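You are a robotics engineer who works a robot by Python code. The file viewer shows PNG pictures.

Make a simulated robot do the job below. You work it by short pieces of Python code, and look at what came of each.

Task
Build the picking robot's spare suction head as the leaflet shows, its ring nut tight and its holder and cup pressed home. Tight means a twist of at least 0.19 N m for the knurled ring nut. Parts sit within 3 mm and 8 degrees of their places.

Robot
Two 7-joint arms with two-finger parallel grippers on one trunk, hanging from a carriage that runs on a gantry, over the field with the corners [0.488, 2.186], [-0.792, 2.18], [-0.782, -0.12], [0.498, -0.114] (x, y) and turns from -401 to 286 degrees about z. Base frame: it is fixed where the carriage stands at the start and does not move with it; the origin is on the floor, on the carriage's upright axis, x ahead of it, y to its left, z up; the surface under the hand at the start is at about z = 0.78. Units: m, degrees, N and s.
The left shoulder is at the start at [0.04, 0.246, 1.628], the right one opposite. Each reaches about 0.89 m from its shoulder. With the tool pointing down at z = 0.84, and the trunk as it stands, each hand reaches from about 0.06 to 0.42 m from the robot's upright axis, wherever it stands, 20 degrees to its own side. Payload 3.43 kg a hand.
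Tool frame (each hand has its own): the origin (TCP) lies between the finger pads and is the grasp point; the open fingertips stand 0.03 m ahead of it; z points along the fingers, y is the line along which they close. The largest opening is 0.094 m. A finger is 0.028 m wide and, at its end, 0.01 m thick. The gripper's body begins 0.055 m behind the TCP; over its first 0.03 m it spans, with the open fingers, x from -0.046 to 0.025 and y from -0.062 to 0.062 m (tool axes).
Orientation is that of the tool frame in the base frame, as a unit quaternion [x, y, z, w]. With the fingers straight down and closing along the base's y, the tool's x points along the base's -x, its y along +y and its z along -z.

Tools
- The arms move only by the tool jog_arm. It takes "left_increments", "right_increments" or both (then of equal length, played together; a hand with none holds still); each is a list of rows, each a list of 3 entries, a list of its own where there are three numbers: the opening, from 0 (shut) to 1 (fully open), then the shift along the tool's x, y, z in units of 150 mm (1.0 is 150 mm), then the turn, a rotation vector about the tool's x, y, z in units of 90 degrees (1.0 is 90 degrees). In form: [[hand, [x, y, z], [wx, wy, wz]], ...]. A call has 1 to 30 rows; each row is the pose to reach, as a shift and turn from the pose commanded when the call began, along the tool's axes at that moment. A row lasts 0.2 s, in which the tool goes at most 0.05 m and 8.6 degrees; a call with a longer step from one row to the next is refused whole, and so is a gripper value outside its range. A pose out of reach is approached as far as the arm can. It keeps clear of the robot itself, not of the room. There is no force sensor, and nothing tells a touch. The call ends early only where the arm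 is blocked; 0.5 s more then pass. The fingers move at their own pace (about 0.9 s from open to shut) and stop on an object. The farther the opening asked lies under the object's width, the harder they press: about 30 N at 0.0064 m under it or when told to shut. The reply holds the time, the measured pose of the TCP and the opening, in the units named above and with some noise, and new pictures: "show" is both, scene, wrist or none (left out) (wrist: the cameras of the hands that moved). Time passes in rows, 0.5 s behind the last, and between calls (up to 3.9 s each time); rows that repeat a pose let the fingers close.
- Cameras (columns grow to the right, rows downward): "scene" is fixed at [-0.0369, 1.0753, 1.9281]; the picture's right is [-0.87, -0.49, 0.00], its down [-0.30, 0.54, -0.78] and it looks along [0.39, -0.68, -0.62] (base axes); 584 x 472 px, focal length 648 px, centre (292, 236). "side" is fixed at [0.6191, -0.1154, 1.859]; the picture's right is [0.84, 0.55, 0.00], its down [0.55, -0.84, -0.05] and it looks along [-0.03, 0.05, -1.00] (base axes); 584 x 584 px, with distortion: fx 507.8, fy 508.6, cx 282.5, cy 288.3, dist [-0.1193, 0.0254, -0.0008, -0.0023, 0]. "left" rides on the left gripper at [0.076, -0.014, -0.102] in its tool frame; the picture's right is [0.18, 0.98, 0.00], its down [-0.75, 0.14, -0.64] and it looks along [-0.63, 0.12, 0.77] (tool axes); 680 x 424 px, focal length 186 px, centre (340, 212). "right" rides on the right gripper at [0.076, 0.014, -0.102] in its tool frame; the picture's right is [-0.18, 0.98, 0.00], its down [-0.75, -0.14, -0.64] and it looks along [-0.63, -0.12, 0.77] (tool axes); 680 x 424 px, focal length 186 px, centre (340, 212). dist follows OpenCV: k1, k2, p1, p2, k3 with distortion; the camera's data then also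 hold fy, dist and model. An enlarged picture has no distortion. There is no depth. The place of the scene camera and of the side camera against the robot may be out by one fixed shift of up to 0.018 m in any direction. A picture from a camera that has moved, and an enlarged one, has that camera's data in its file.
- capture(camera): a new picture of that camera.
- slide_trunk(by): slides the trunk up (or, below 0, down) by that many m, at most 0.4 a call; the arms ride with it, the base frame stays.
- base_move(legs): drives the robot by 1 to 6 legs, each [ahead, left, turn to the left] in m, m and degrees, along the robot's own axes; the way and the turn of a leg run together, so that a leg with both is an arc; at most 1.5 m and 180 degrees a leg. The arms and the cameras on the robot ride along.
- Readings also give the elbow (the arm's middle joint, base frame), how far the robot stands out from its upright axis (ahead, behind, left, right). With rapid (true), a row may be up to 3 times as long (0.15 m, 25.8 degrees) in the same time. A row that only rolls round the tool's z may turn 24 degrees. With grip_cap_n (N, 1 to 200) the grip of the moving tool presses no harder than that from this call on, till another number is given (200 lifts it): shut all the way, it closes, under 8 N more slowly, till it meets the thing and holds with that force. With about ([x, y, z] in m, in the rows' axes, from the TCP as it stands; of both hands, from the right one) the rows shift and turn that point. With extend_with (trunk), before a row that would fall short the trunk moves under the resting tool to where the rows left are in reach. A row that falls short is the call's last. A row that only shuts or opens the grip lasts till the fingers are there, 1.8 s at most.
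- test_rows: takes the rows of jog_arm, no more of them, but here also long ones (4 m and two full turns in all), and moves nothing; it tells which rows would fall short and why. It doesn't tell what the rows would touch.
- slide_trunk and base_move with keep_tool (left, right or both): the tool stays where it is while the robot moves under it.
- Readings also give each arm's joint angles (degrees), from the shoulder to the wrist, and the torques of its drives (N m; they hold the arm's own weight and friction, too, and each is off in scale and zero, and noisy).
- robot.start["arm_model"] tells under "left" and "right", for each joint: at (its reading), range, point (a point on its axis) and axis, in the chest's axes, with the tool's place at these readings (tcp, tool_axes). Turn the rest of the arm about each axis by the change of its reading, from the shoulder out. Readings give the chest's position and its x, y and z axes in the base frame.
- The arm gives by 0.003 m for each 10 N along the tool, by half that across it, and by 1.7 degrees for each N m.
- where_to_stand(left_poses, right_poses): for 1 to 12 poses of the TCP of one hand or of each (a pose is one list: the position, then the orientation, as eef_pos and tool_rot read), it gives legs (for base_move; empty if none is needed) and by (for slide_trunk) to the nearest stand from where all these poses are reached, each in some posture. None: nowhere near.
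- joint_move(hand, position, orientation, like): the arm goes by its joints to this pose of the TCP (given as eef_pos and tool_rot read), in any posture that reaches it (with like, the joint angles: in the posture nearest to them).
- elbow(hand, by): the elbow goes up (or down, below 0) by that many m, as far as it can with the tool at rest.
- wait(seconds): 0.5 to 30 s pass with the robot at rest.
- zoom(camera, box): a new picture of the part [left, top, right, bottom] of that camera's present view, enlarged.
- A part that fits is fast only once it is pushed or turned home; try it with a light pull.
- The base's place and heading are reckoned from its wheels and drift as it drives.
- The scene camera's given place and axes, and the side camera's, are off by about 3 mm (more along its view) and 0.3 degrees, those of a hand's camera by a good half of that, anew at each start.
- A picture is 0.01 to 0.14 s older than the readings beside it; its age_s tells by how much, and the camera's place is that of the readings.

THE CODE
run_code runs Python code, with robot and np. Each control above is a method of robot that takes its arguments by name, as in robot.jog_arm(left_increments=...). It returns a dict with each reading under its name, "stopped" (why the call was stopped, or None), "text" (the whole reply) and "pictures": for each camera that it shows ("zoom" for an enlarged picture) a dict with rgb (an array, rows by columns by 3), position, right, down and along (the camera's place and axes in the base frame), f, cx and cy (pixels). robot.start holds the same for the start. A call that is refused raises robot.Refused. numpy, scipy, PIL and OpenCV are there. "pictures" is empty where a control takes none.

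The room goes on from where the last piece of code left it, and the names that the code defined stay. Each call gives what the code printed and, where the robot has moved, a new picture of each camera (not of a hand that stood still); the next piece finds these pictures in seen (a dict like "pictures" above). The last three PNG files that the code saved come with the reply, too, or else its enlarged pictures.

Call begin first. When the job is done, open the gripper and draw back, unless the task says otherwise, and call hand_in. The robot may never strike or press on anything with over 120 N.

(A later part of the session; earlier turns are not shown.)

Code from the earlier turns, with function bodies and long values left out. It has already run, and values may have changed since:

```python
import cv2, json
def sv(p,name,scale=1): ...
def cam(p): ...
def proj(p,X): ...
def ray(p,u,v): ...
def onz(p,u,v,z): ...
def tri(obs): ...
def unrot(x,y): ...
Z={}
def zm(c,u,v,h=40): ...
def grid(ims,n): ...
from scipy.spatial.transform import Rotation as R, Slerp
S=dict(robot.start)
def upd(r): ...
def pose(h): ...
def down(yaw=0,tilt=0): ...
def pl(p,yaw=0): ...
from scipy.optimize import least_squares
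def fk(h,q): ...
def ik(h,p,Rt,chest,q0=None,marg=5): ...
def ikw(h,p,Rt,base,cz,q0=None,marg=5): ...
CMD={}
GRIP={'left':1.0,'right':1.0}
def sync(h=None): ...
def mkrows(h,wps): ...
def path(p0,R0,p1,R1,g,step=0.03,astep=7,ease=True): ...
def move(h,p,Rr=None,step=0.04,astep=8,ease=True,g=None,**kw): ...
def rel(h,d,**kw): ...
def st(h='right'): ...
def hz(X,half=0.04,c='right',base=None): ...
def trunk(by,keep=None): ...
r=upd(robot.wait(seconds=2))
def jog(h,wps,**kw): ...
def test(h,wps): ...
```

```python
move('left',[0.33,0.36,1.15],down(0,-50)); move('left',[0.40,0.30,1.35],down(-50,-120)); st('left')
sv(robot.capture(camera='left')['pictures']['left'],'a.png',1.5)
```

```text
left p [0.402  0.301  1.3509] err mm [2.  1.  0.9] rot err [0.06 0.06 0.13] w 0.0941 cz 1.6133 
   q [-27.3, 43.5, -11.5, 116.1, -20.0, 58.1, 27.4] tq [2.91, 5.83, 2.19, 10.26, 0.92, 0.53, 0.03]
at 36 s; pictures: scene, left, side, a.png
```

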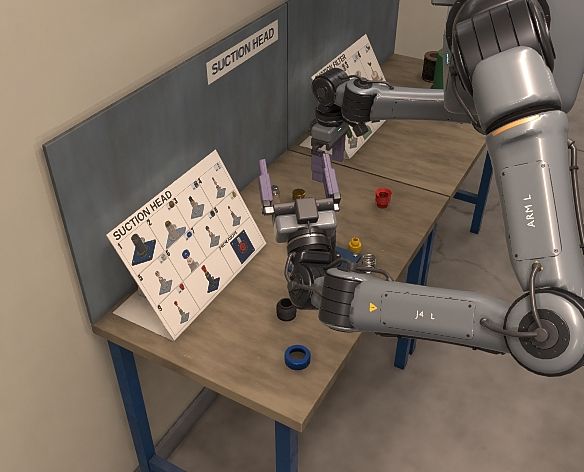

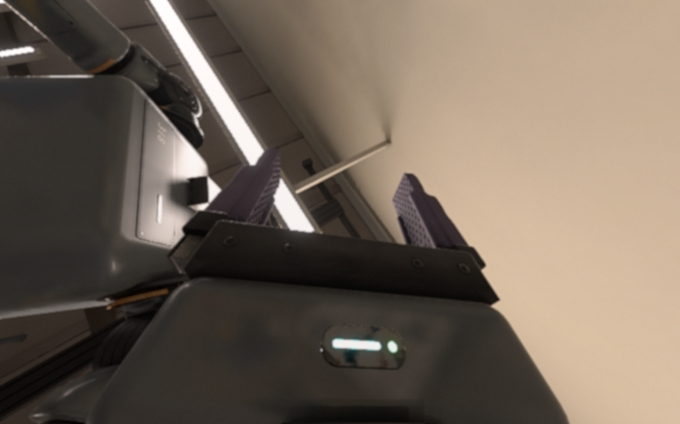

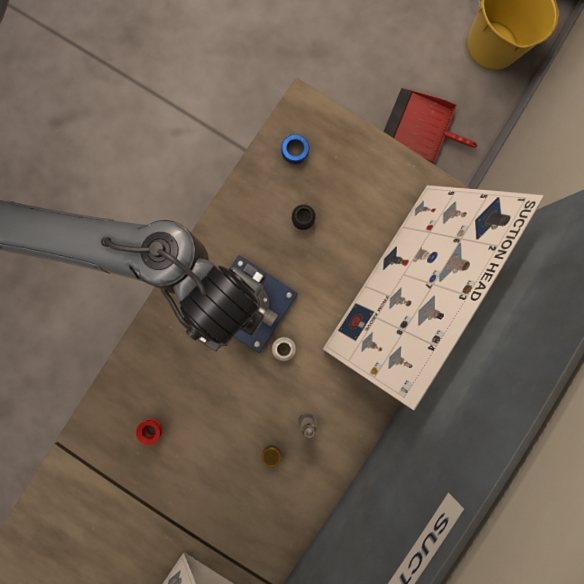

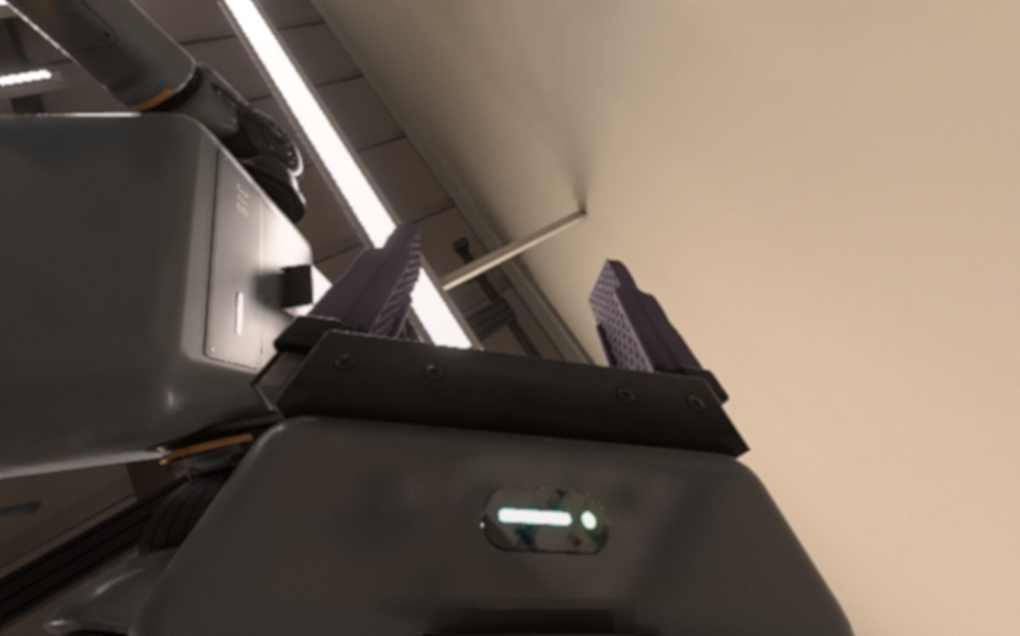

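```python
pa=robot.capture(camera='left')['pictures']['left']
print(pa['position'],ray(pa,215,190),ray(pa,297,190),ray(pa,388,142))
Rt=down(-70,-165)
print(test('left',[(1,np.array([0.40,0.33,1.45]),Rt)]))
move('left',[0.40,0.33,1.45],Rt); st('left')
pb=robot.capture(camera='left')['pictures']['left']
sv(pb,'a.png',1.5)
```

```text
[0.358  0.3299 1.233 ] [-0.14435975 -0.54959338  0.82286535] [ 0.17814693 -0.4044394   0.89704651] [ 0.6452103  -0.31919842  0.6941297 ]
every row is in reach
left p [0.4017 0.3308 1.4497] err mm [ 1.7  0.8 -0.3] rot err [ 0.15  0.19 -0.02] w 0.0941 cz 1.6133 
   q [-17.1, 14.8, -5.2, 111.3, -25.9, 84.3, 54.8] tq [5.47, 2.01, -0.06, 11.14, 0.23, 0.04, 0.11]
at 39 s; pictures: scene, left, side, a.png
```

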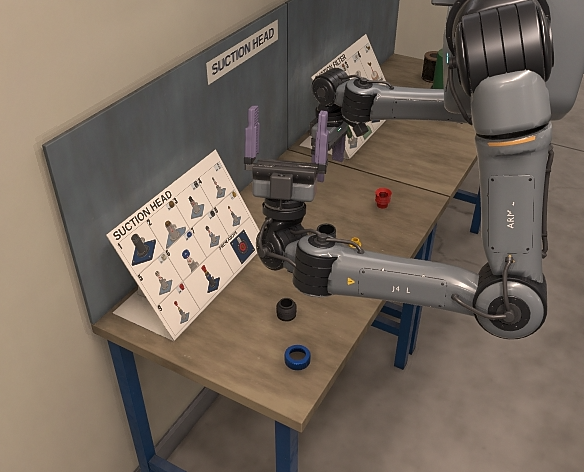

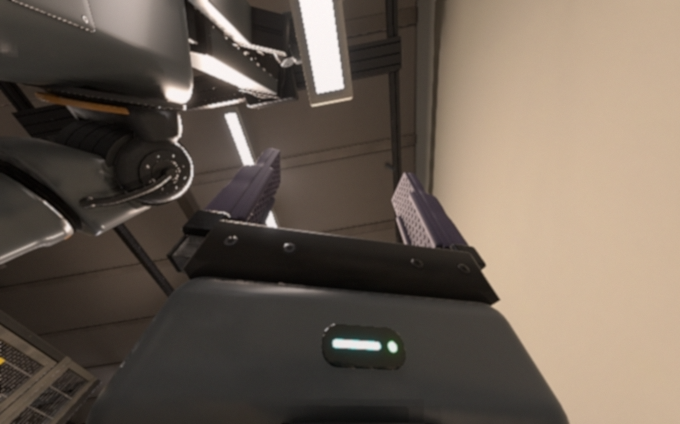

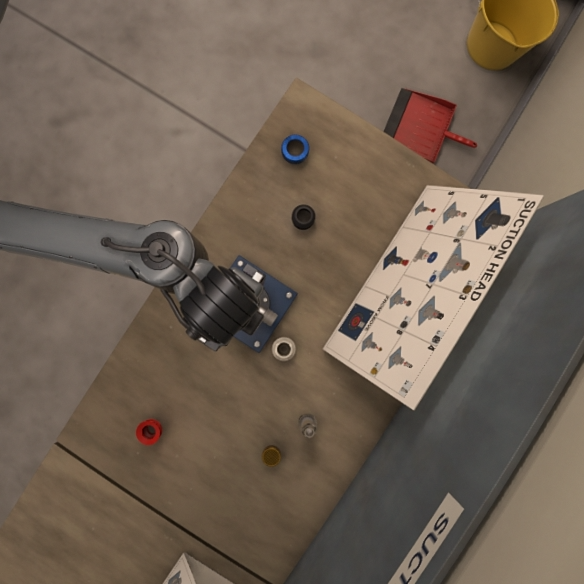

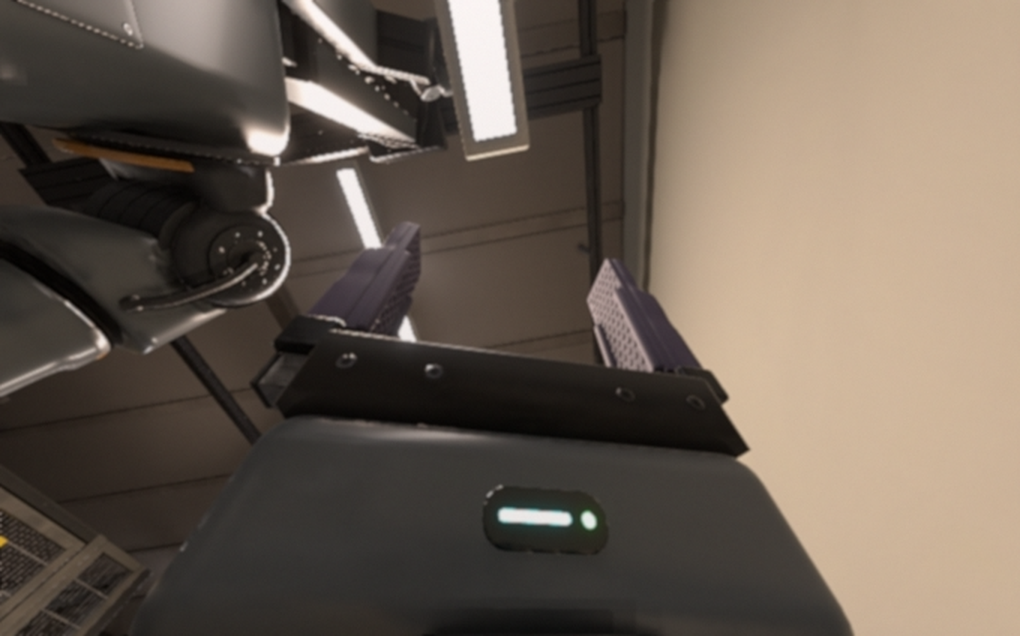

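```python
move('left',[0.42,0.36,1.45],down(-100,-135)); st('left')
pc=robot.capture(camera='left')['pictures']['left']
sv(pc,'a.png',1.5)
z=robot.zoom(camera='left',box=[200,0,480,200])['pictures']['zoom']; sv(z,'b.png',1.5)
for zz in (1.85,1.9,2.0): print(zz,onz(pa,297,190,zz),onz(pb,311,105,zz),onz(pb,352,99,zz),proj(pc,onz(pb,311,105,zz))*1.5)
```

```text
left p [0.4196 0.3594 1.4496] err mm [-0.4 -0.6 -0.4] rot err [-0.09  0.1   0.03] w 0.0941 cz 1.6133 
   q [10.4, 49.1, -28.7, 101.5, -32.4, 95.2, 56.5] tq [12.93, 7.31, 4.45, 7.88, 0.85, 0.25, 0.03]
1.85 [0.48053172 0.05172144 1.85      ] [0.36769329 0.22890494 1.85      ] [0.46741697 0.2328815  1.85      ] [477.37030616 258.00836691]
1.9 [0.49046136 0.0291786  1.9       ] [0.36426335 0.22391122 1.9       ] [0.47362031 0.2282719  1.9       ] [476.24147935 262.22082968]
2.0 [ 0.51032063 -0.01590706  2.        ] [0.35740348 0.21392376 2.        ] [0.48602699 0.21905272 2.        ] [474.47563409 268.81046538]
at 41 s; pictures: scene, left, side, a.png, b.png
```

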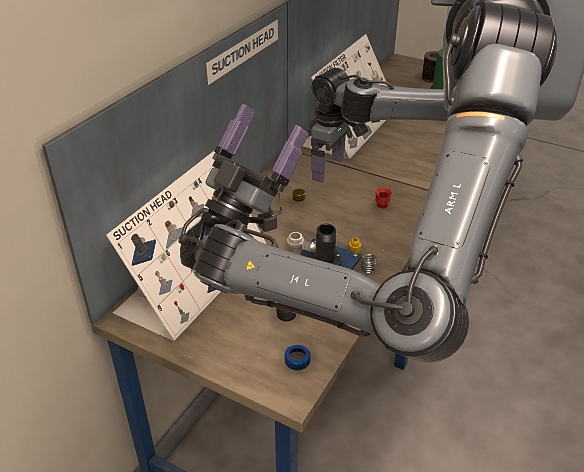

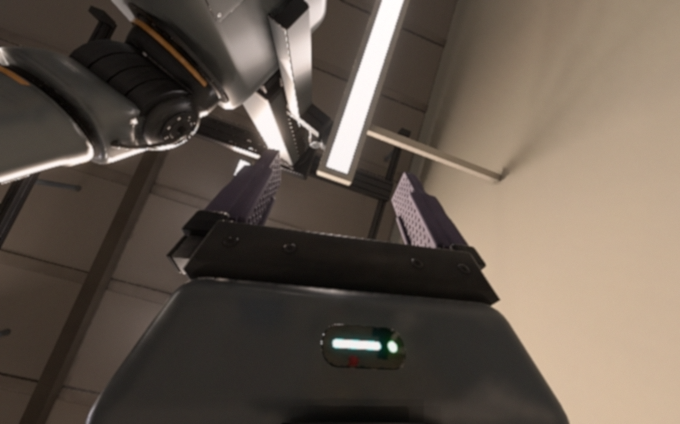

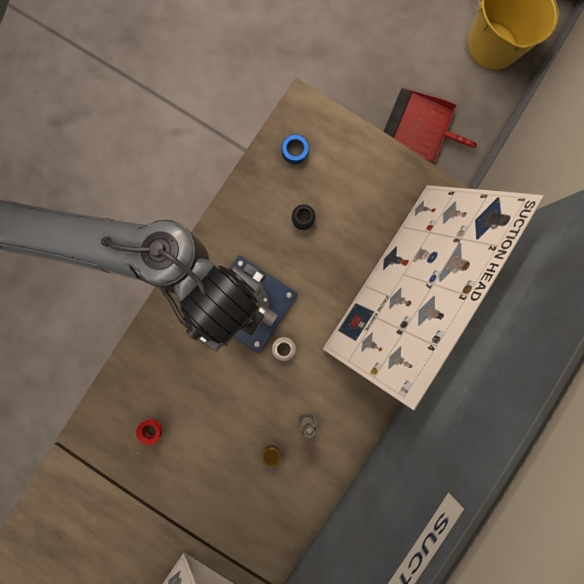

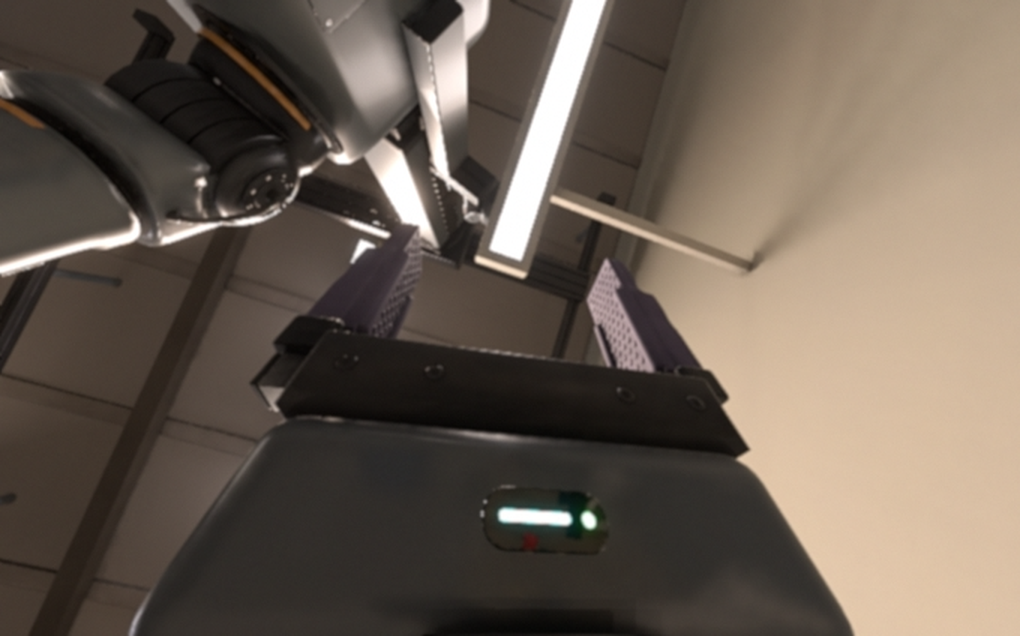

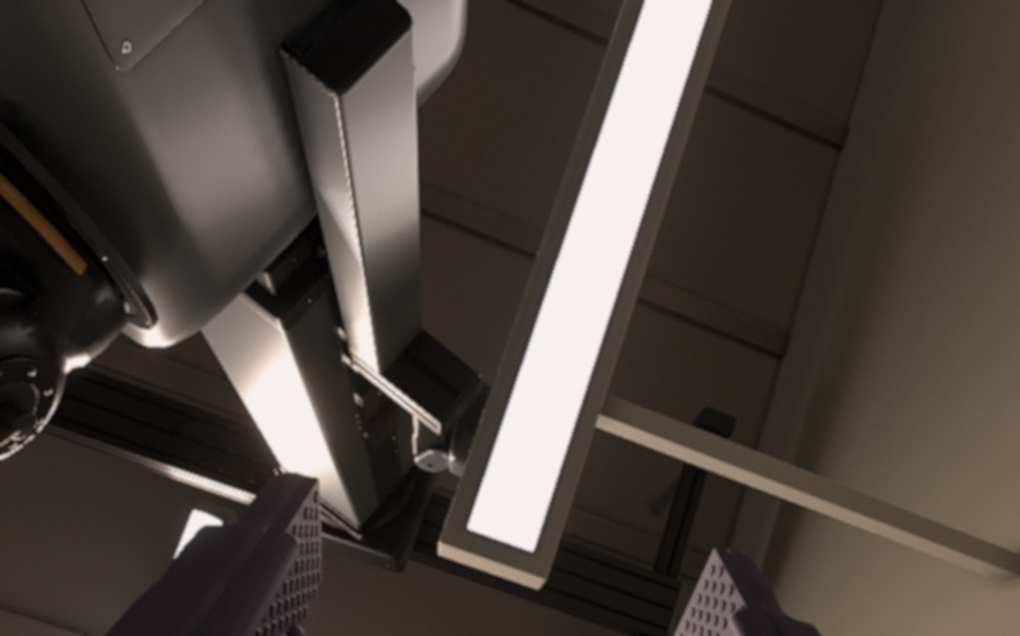

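```python
trunk(0.015); zc=z
Rt=down(-95,-150)
print(test('left',[(1,np.array([0.36,0.42,1.60]),Rt)]))
move('left',[0.36,0.42,1.60],Rt); st('left')
pd=robot.capture(camera='left')['pictures']['left']
sv(pd,'a.png',1.5)
zd=hz([0.33,0.1,1.92],0.15,'left'); sv(zd,'b.png',1.5)
print(tri([(pb,311,105),(pc,316,175)]),tri([(pb,352,99),(pc,350,184)]))
```

```text
every row is in reach
left p [0.3604 0.4193 1.599 ] err mm [ 0.4 -0.7 -1. ] rot err [-0.05  0.22  0.11] w 0.0941 cz 1.6267 
   q [-4.7, 9.6, 26.4, 121.9, -44.5, 77.5, 96.8] tq [7.72, 3.78, -0.77, 8.85, 0.93, -0.15, 0.08]
(array([0.36133422, 0.22312096, 1.91012804]), [np.float64(0.002241509337140509), np.float64(0.002241509337140608)]) (array([0.46598123, 0.23347508, 1.84440664]), [np.float64(0.0007393981529460989), np.float64(0.0007393981529461136)])
at 43 s; pictures: scene, right, left, side, a.png, b.png
```

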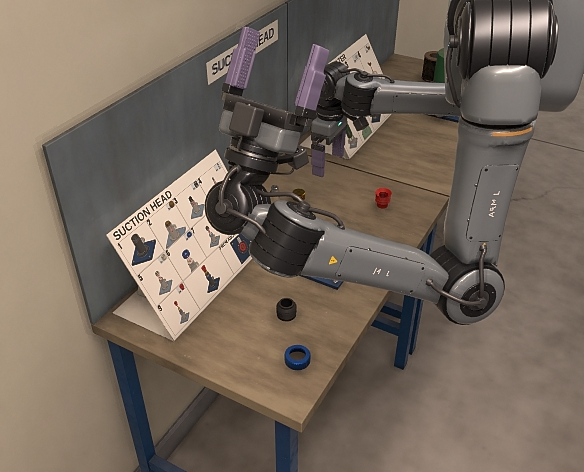

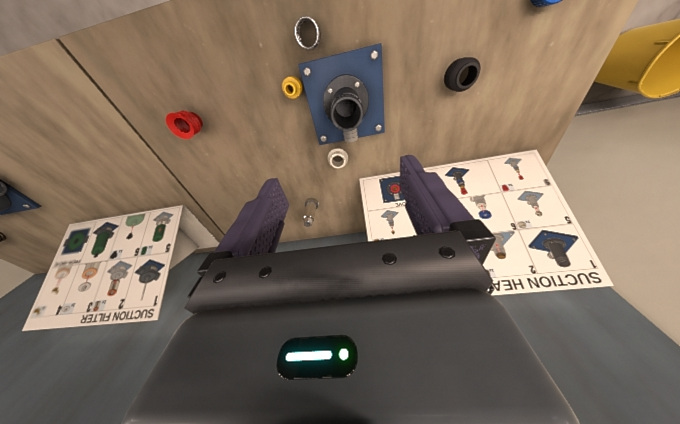

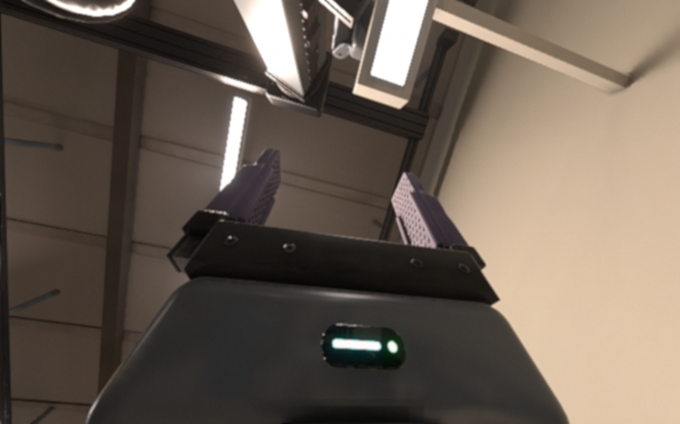

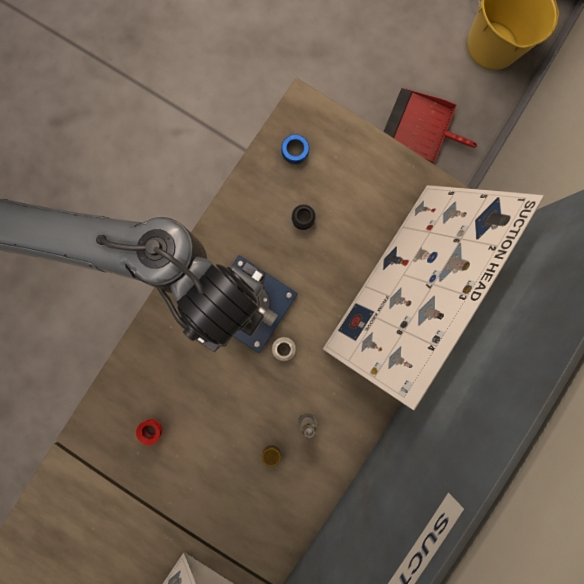

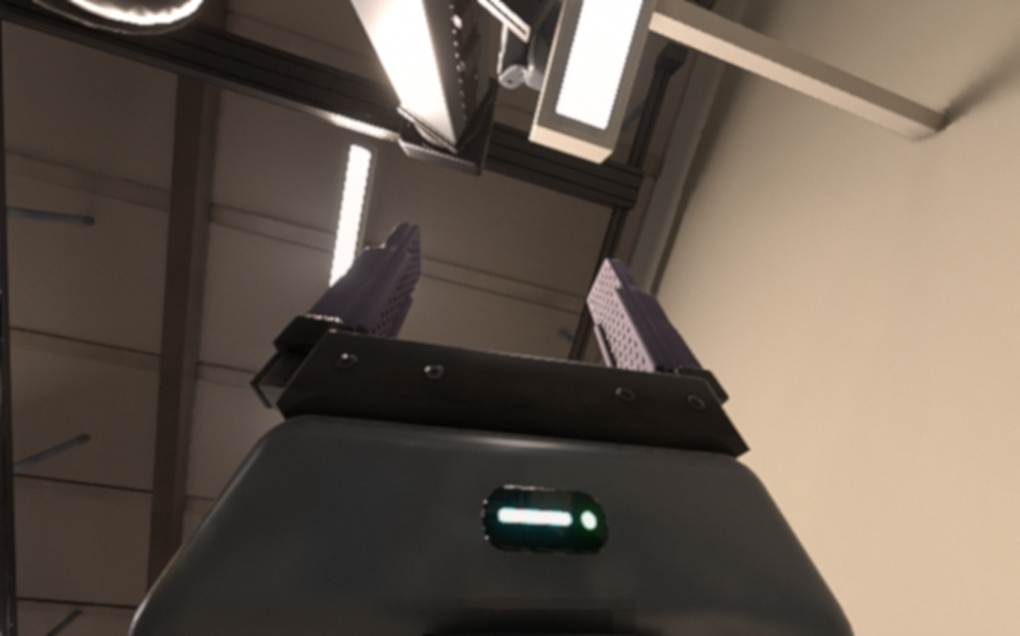

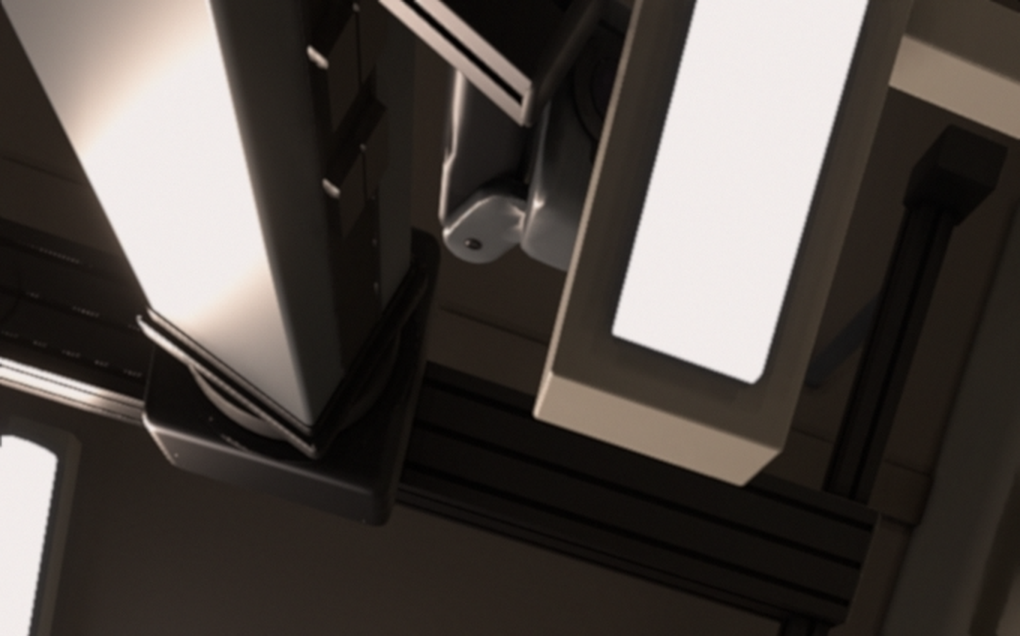

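```python
r=upd(robot.base_move(legs=[[-0.0954,-0.008,0],[0,0,20]])); sync(); print(S['robot x, y, heading'],S['chest position'])
Rt=down(-90,-140)
print(test('left',[(1,np.array([0.30,0.40,1.58]),Rt)]))
move('left',[0.30,0.40,1.58],Rt); st('left')
pd=robot.capture(camera='left')['pictures']['left']
zd=hz([0.30,0.1,1.92],0.15,'left'); 
im=zd['rgb'].copy()
for xx in (0.25,0.30,0.365):
    a=proj(zd,[xx,0.2,1.93]);b=proj(zd,[xx,-0.1,1.93]); cv2.line(im,tuple(a.astype(int).tolist()),tuple(b.astype(int).tolist()),(0,255,0),1)
sv(im,'b.png',1.5); print(pd['position'])
```

```text
[0.0803, 0.0, 39.7] [0.0809, 0.0007, 1.6276]
every row is in reach
left p [0.2974 0.3985 1.5781] err mm [-2.6 -1.5 -1.9] rot err [-0.13  0.03 -0.08] w 0.0941 cz 1.6276 
   q [23.9, 27.0, -15.8, 96.3, -45.1, 85.1, 74.8] tq [17.98, 3.52, 2.64, 8.37, 1.04, -0.02, 0.06]
[0.2828 0.4063 1.449 ]
at 47 s; pictures: scene, right, left, side, b.png
```

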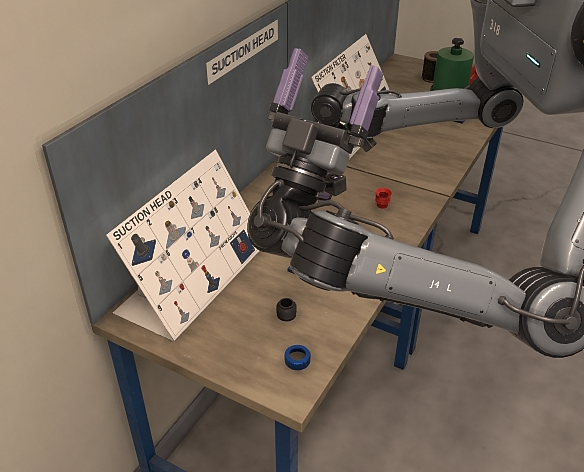

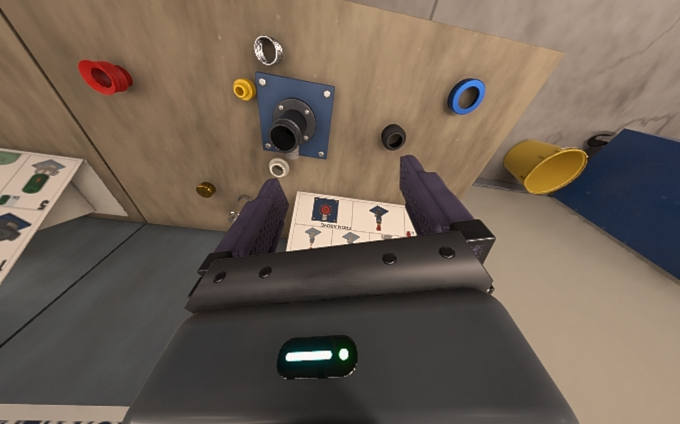

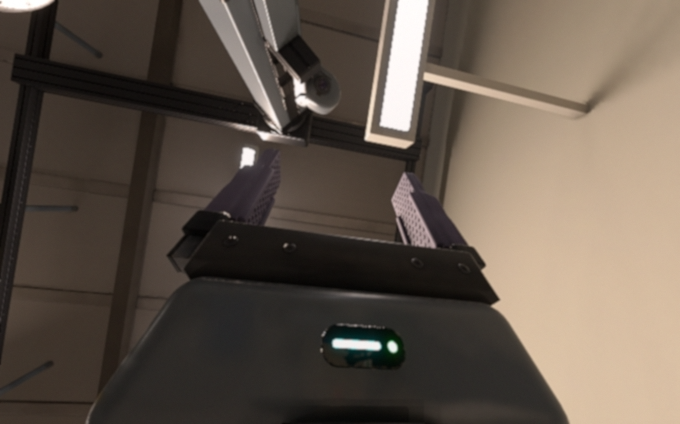

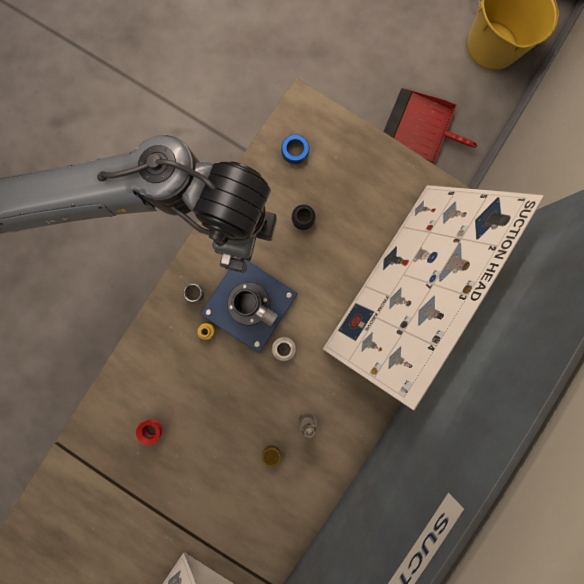

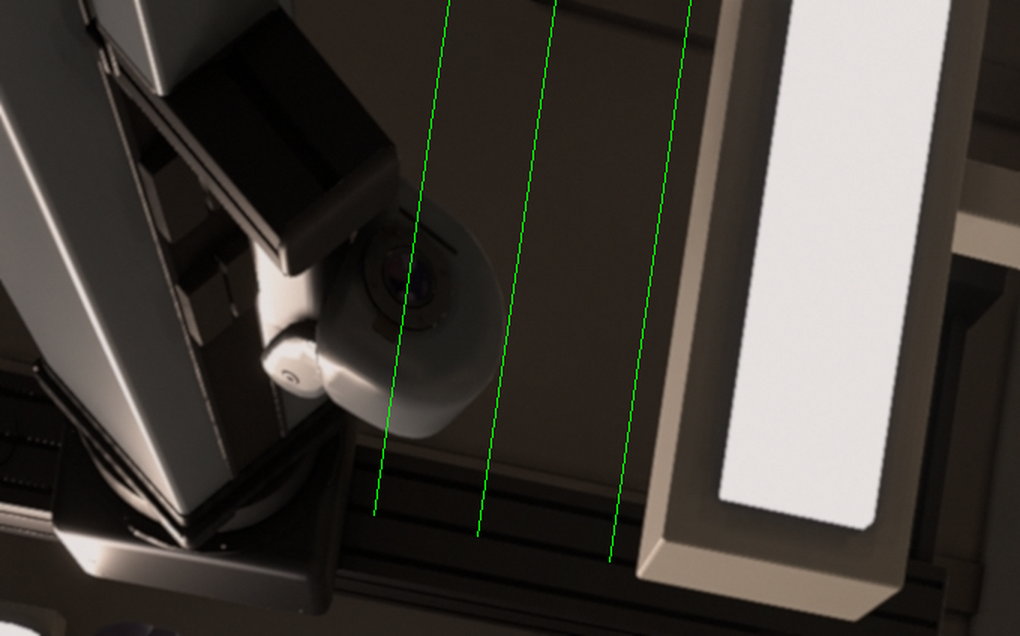

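```python
w=[(1,np.array([0.30,0.42,1.35]),down(-10,-100)),(1,np.array([0.18,0.42,1.15]),down(40,-30)),(1,np.array([0.06,0.40,1.08]),down(40))]
print(test('left',w))
for g,p,Rr in w: move('left',p,Rr)
st('left')
for i in range(3): trunk(-0.03); print(S['chest position'])
trunk(-0.04); st()
```

```text
every row is in reach
left p [0.0558 0.3982 1.0787] err mm [-4.2 -1.8 -1.3] rot err [-0.07 -0.15  0.13] w 0.0941 cz 1.6275 
   q [-21.1, 33.4, -1.0, 111.5, -83.2, -59.3, 96.8] tq [4.12, 6.15, 1.81, 8.21, -0.12, -0.05, 0.11]
[0.0806, 0.0007, 1.5991]
[0.0803, 0.0005, 1.5692]
[0.0808, -0.0001, 1.5395]
right p [ 0.5053 -0.0322  0.987 ] err mm [-1.   0.9 -1.4] rot err [ 0.25 -0.07 -0.11] w 0.0939 cz 1.4981 
   q [-20.0, 4.5, -1.1, 116.0, 32.6, -97.0, -9.9] tq [2.62, 2.03, 0.86, 6.48, 0.01, 0.16, -0.03]
at 60 s; pictures: scene, right, left, side
```

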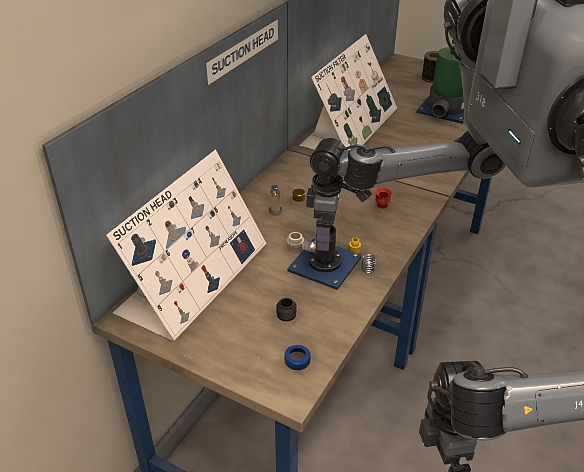

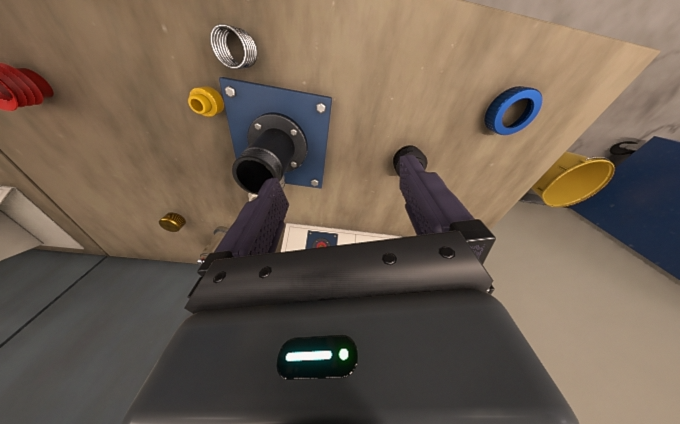

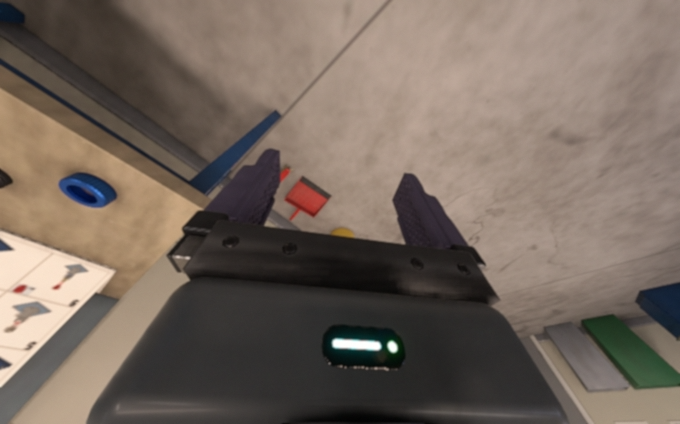

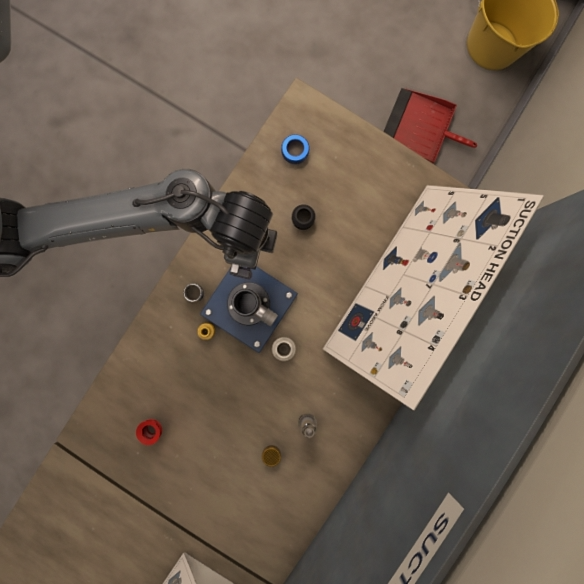

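```python
VIEWS=[]
def view(pts,tag='',h='right'):
    b=robot.capture(camera=h)['pictures'][h]
    v=dict(tag=tag,cmd=CMD[h],meas=pose(h),full=b,z=[hz(X,half,h,b) for X,half in pts],q=S[h+'_joint angles'])
    VIEWS.append(v); return v
H0=np.array([0.544,-0.133,0.90])
for yaw in (40,90,0,-45,-90):
    d=R.from_euler('z',yaw,degrees=True).apply([0.02,0,0])
    move('right',[H0[0]+d[0],H0[1]+d[1],0.975],down(yaw),astep=8); upd(robot.wait(seconds=0.5)); st()
    view([(H0,0.035),(H0+[0,0,-0.11],0.11)],'h%d'%yaw)
sv(grid([v['z'][i]['rgb'] for v in VIEWS[:3] for i in (0,1)],2),'a.png'); sv(grid([v['z'][i]['rgb'] for v in VIEWS[3:] for i in (0,1)],2),'b.png')
print(S["right joints allow a turn about the tool's z of"])
```

```text
right p [ 0.5574 -0.1199  0.9768] err mm [-1.92  0.24  1.8 ] rot err [ 0.03  0.25 -0.23] w 0.0939 cz 1.498 
   q [-16.0, -4.9, 23.3, 111.6, 20.9, -95.4, -44.6] tq [2.29, 4.61, 0.13, 6.77, 0.0, 0.01, 0.06]
right p [ 0.5437 -0.1132  0.9742] err mm [-0.3 -0.2 -0.8] rot err [ 0.    0.   -0.16] w 0.0939 cz 1.498 
   q [-17.0, -9.3, 28.1, 113.6, -0.1, -94.2, -79.4] tq [2.27, 3.24, -0.05, 6.91, 0.1, 0.01, 0.05]
right p [ 0.563  -0.1327  0.9739] err mm [-1.   0.3 -1.1] rot err [ 0.11 -0.23 -0.11] w 0.0939 cz 1.4973 
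   q [-15.7, -2.3, 21.0, 110.3, 36.5, -95.8, -17.3] tq [2.66, 4.54, 0.48, 6.56, -0.03, 0.05, 0.01]
right p [ 0.5579 -0.1473  0.973 ] err mm [-0.24 -0.16 -2.  ] rot err [0.3  0.12 0.08] w 0.0939 cz 1.4973 
   q [-16.1, 0.7, 18.4, 109.4, 53.1, -97.4, 14.3] tq [2.38, 6.18, 0.72, 6.53, -0.04, 0.07, -0.01]
right p [ 0.5444 -0.1532  0.9727] err mm [ 0.4 -0.2 -2.3] rot err [ 0.08 -0.24  0.16] w 0.0939 cz 1.497 
   q [-17.8, 3.5, 14.3, 110.0, 67.4, -98.2, 49.9] tq [2.13, 5.78, 1.13, 6.26, 0.0, 0.02, 0.02]
[130.0, -170.0]
at 74 s; pictures: scene, right, side, a.png, b.png
```

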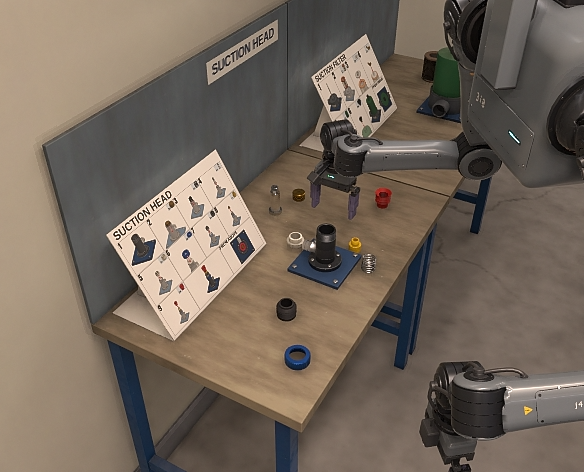

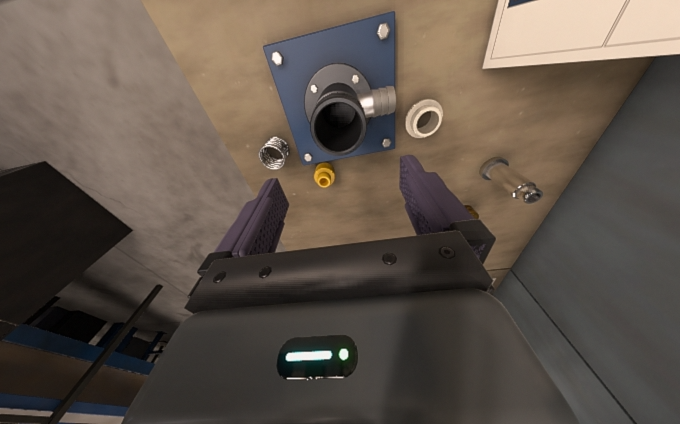

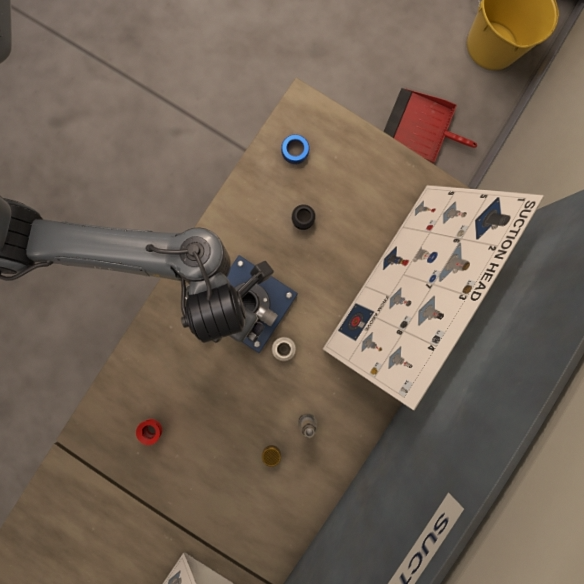

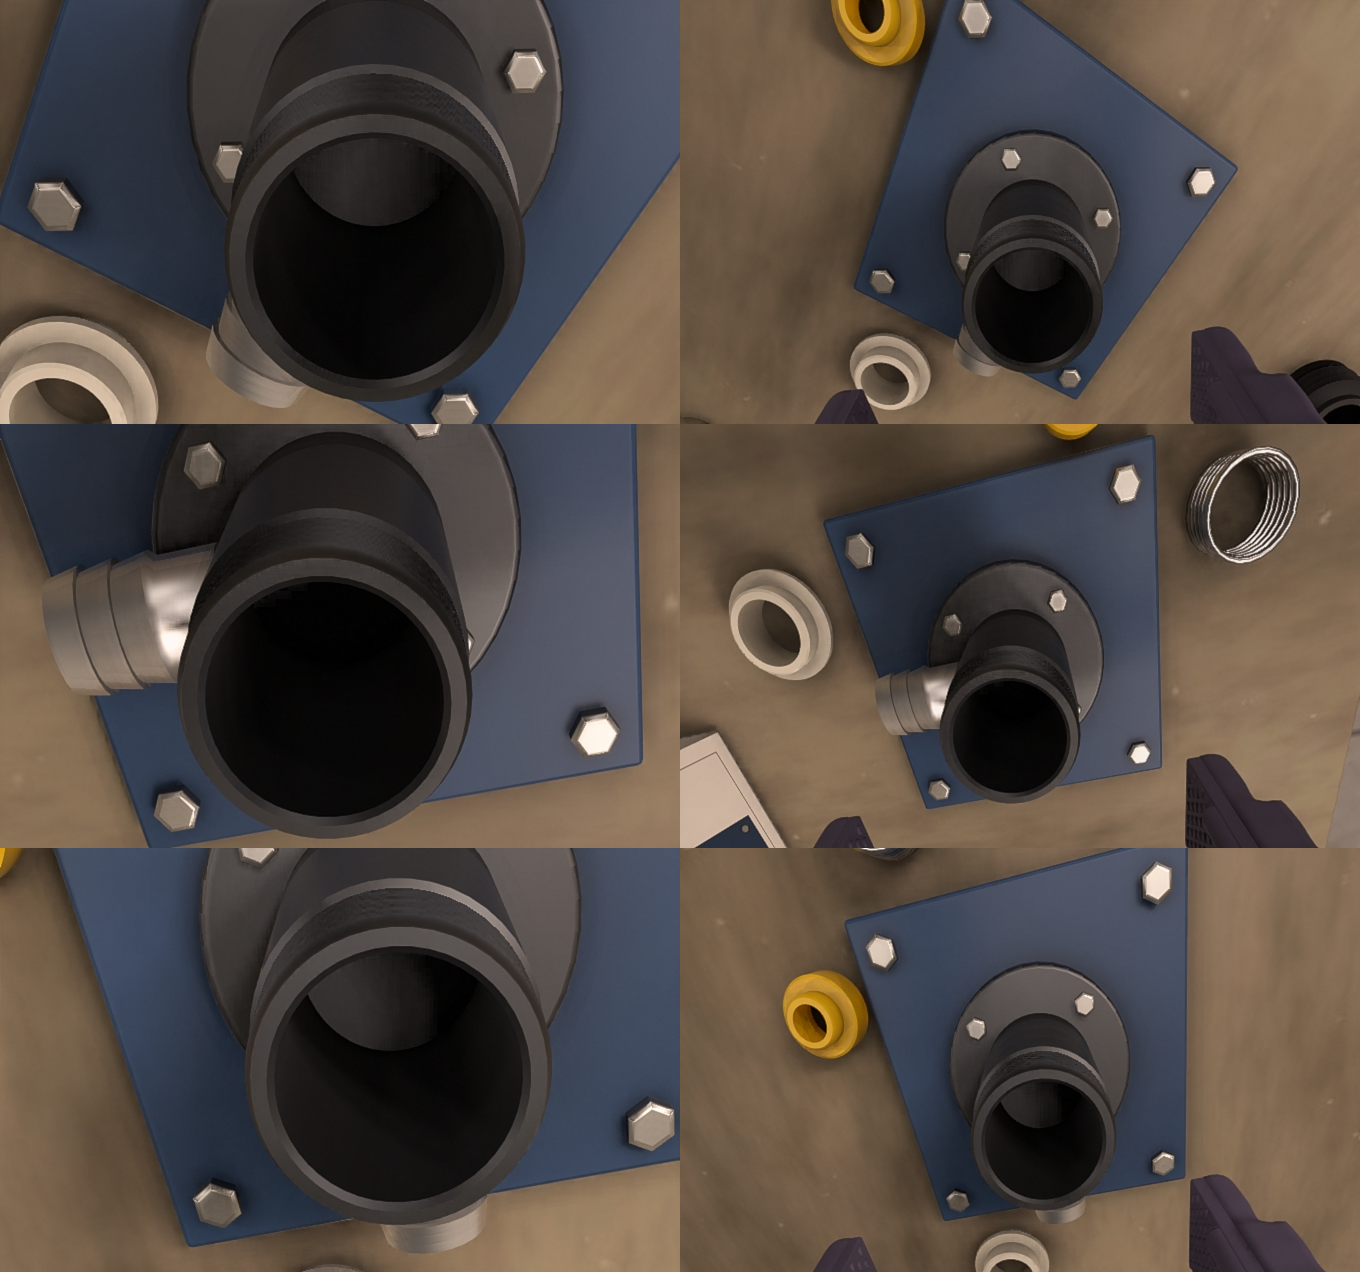

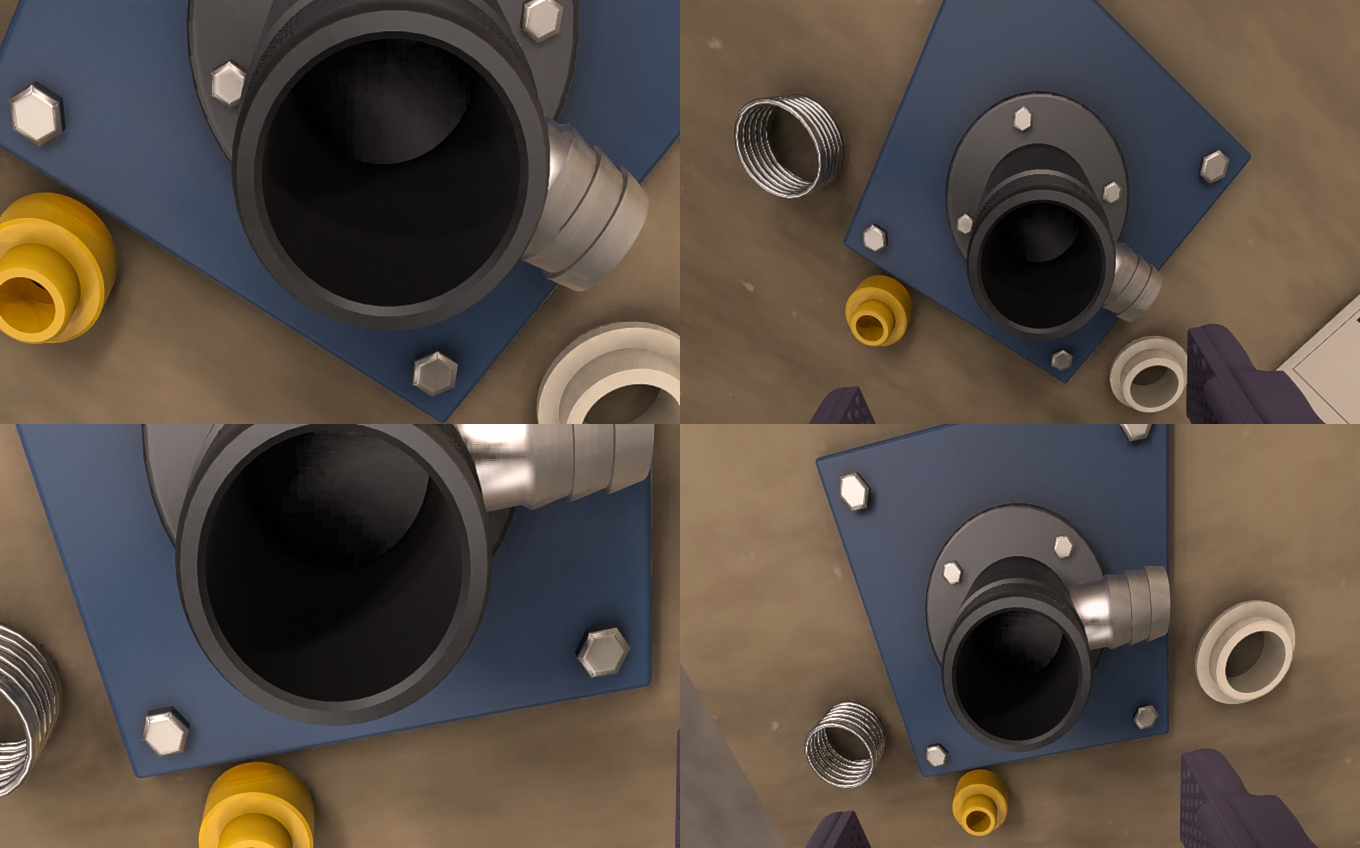

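```python
from scipy.ndimage import map_coordinates, gaussian_filter
def circ(c,r,n=120,ax=None,a0=0,a1=360):
    t=np.radians(np.linspace(a0,a1,n,endpoint=False))
    P=np.stack([np.cos(t),np.sin(t),0*t],1)*r
    if ax is not None: P=ax.apply(P)
    return np.asarray(c)+P
def edges(p,c,r,sign,win=12,n=120,chan=None,thr=1.0,log=False,ax=None,a0=0,a1=360,sig=0.8):
    "edge points near projected circle; sign=+1: brighter outward"
    im=p['rgb'].astype(float); g=im.mean(2) if chan is None else im@np.array(chan,float)
    if log: g=np.log(np.maximum(g,0)+8)*40
    g=gaussian_filter(g,sig)
    a=proj(p,circ(c,r,n,ax,a0,a1)); b=proj(p,circ(c,r,n,ax,a0+0.1,a1+0.1)); o=proj(p,circ(c,r*1.01,n,ax,a0,a1))-a
    t=b-a; nn=np.stack([t[:,1],-t[:,0]],1); nn/=np.linalg.norm(nn,axis=1)[:,None]; nn*=np.sign((nn*o).sum(1))[:,None]
    s=np.arange(-win,win+.01,.25); out=[]
    for q,d in zip(a,nn):
        xy=q+s[:,None]*d-0.5
        if xy.min()<1 or xy[:,0].max()>g.shape[1]-2 or xy[:,1].max()>g.shape[0]-2: continue
        v=map_coordinates(g,[xy[:,1],xy[:,0]],order=1); dv=gaussian_filter(np.gradient(v,0.25),2)
        dv=np.abs(dv) if sign==0 else dv*sign
        i=np.argmax(dv)
        if dv[i]>thr and 1<i<len(s)-2: out.append(q+s[i]*d)
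    return np.array(out).reshape(-1,2)
def rays(p,uv):
    uv=np.atleast_2d(uv); return p['along']+np.outer((uv[:,0]-p['cx'])/p['f'],p['right'])+np.outer((uv[:,1]-p['cy'])/p['f'],p['down'])
def cres(p,uv,c,r,nrm=(0,0,1)):
    nrm=np.array(nrm,float);d=rays(p,uv); t=((np.asarray(c)-p['position'])@nrm)/(d@nrm); X=p['position']+d*t[:,None]
    return np.linalg.norm(X-c,axis=1)-r
def fitc(p,c,r,sign,wins=(25,8,4),freer=True,**kw):
    c=np.array(c,float)
    for w in wins:
        e=edges(p,c,r,sign,w,**kw)
        s=least_squares(lambda x:cres(p,e,[x[0],x[1],c[2]],x[2] if freer else r)*1000,[c[0],c[1],r],loss='cauchy',f_scale=0.15,x_scale=1e-3)
        c[:2]=s.x[:2]; r=s.x[2] if freer else r
    ok=np.abs(s.fun)<0.35
    return c,r,e[ok],ok.mean()
def draw(im,p,c,r,col=(0,255,0),ax=None,n=60):
    for q in proj(p,circ(c,r,n,ax)):
        if 0<=q[0]<im.shape[1] and 0<=q[1]<im.shape[0]: cv2.circle(im,(int(q[0]),int(q[1])),1 if im.shape[1]>700 else 0,col,-1)
    return im
BO={0:[{'D':(53,207)},{'A':(295,18),'B':(522,182),'C':(390,378),'D':(202,281)}],
1:[{'C':(176,387),'B':(596,311)},{'D':(179,127),'A':(446,60),'B':(460,329),'C':(259,366)}],
2:[{'D':(217,358),'C':(652,278)},{'A':(201,103),'B':(477,35),'C':(483,316),'D':(277,353)}],
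3:[{'A':(35,114),'D':(435,373)},{'A':(194,238),'C':(534,166),'D':(382,360)}],
4:[{'A':(166,309),'D':(603,228)},{'B':(173,68),'A':(256,331),'D':(465,293)}]}
for b in 'ABCD':
    X,e=tri([(VIEWS[i]['z'][j],*BO[i][j][b]) for i in BO for j in (0,1) if b in BO[i][j]]); print(b,X.round(4),np.round(np.array(e)*1000,1))
rc=[(377,259),(324,272),(398,223),(390,171),(333,138)]
X,e=tri([(VIEWS[i]['z'][0],*rc[i]) for i in range(5)]); print(X,np.round(np.array(e)*1000,1))
RIM=[]
for i in range(5):
    p=VIEWS[i]['z'][0]; c,r,e,f=fitc(p,onz(p,*rc[i],X[2]),0.021,1,log=True); print(c.round(4),round(r,5),len(e),f); RIM.append(e)
```

```text
A [ 0.4875 -0.1831  0.8026] [1.  1.  0.9 0.4 0.2 1.4 1.9]
B [ 0.4873 -0.064   0.8037] [0.3 0.6 0.6 0.8 1.9]
C [ 0.6074 -0.0634  0.8033] [0.5 0.1 0.2 0.7 0.8 0.8]
D [ 0.6065 -0.1824  0.805 ] [1.  0.6 0.8 1.3 1.1 0.5 0.6 2.2 2.5]
[ 0.5472829  -0.12314162  0.89966228] [0.8 1.2 0.8 0.2 2.6]
[ 0.549  -0.1233  0.8997] 0.0212 91 0.8348623853211009
[ 0.5488 -0.1214  0.8997] 0.02065 120 1.0
[ 0.5497 -0.1241  0.8997] 0.02128 90 0.8256880733944955
[ 0.5484 -0.1241  0.8997] 0.0213 87 0.8207547169811321
[ 0.5451 -0.123   0.8997] 0.02113 80 0.8247422680412371
at 74 s; pictures: none, as the robot has not moved
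```

```python
def pv(k):
    return [Z[k][0]['rgb'],Z[k][1]['rgb']]
zsc=robot.zoom(camera='scene',box=[276,215,374,294])['pictures']['zoom']
sv(grid([zsc['rgb'],Z['housing'][1]['rgb']],2),'a.png')
v=VIEWS[0]; pm,Rm=v['meas']
for v in VIEWS:
    pm,Rm=v['meas']; b=v['full']
    print(Rm.inv().apply(b['position']-pm).round(4),Rm.inv().apply(b['right']).round(4),Rm.inv().apply(b['along']).round(4))
```

```text
[ 0.0762  0.0146 -0.1014] [-1.817e-01  9.834e-01  9.000e-04] [-0.6329 -0.1177  0.7653]
[ 0.0749  0.0136 -0.1021] [-1.830e-01  9.831e-01  7.000e-04] [-0.6299 -0.1178  0.7677]
[ 0.0768  0.0151 -0.1034] [-1.841e-01  9.830e-01  2.000e-04] [-0.6315 -0.1185  0.7664]
[ 0.078   0.0149 -0.1039] [-0.1837  0.983   0.0026] [-0.632  -0.1201  0.7656]
[ 0.0782  0.0112 -0.1023] [-0.1846  0.9828  0.0011] [-0.6302 -0.1191  0.7672]
at 74 s; pictures: a.png
```

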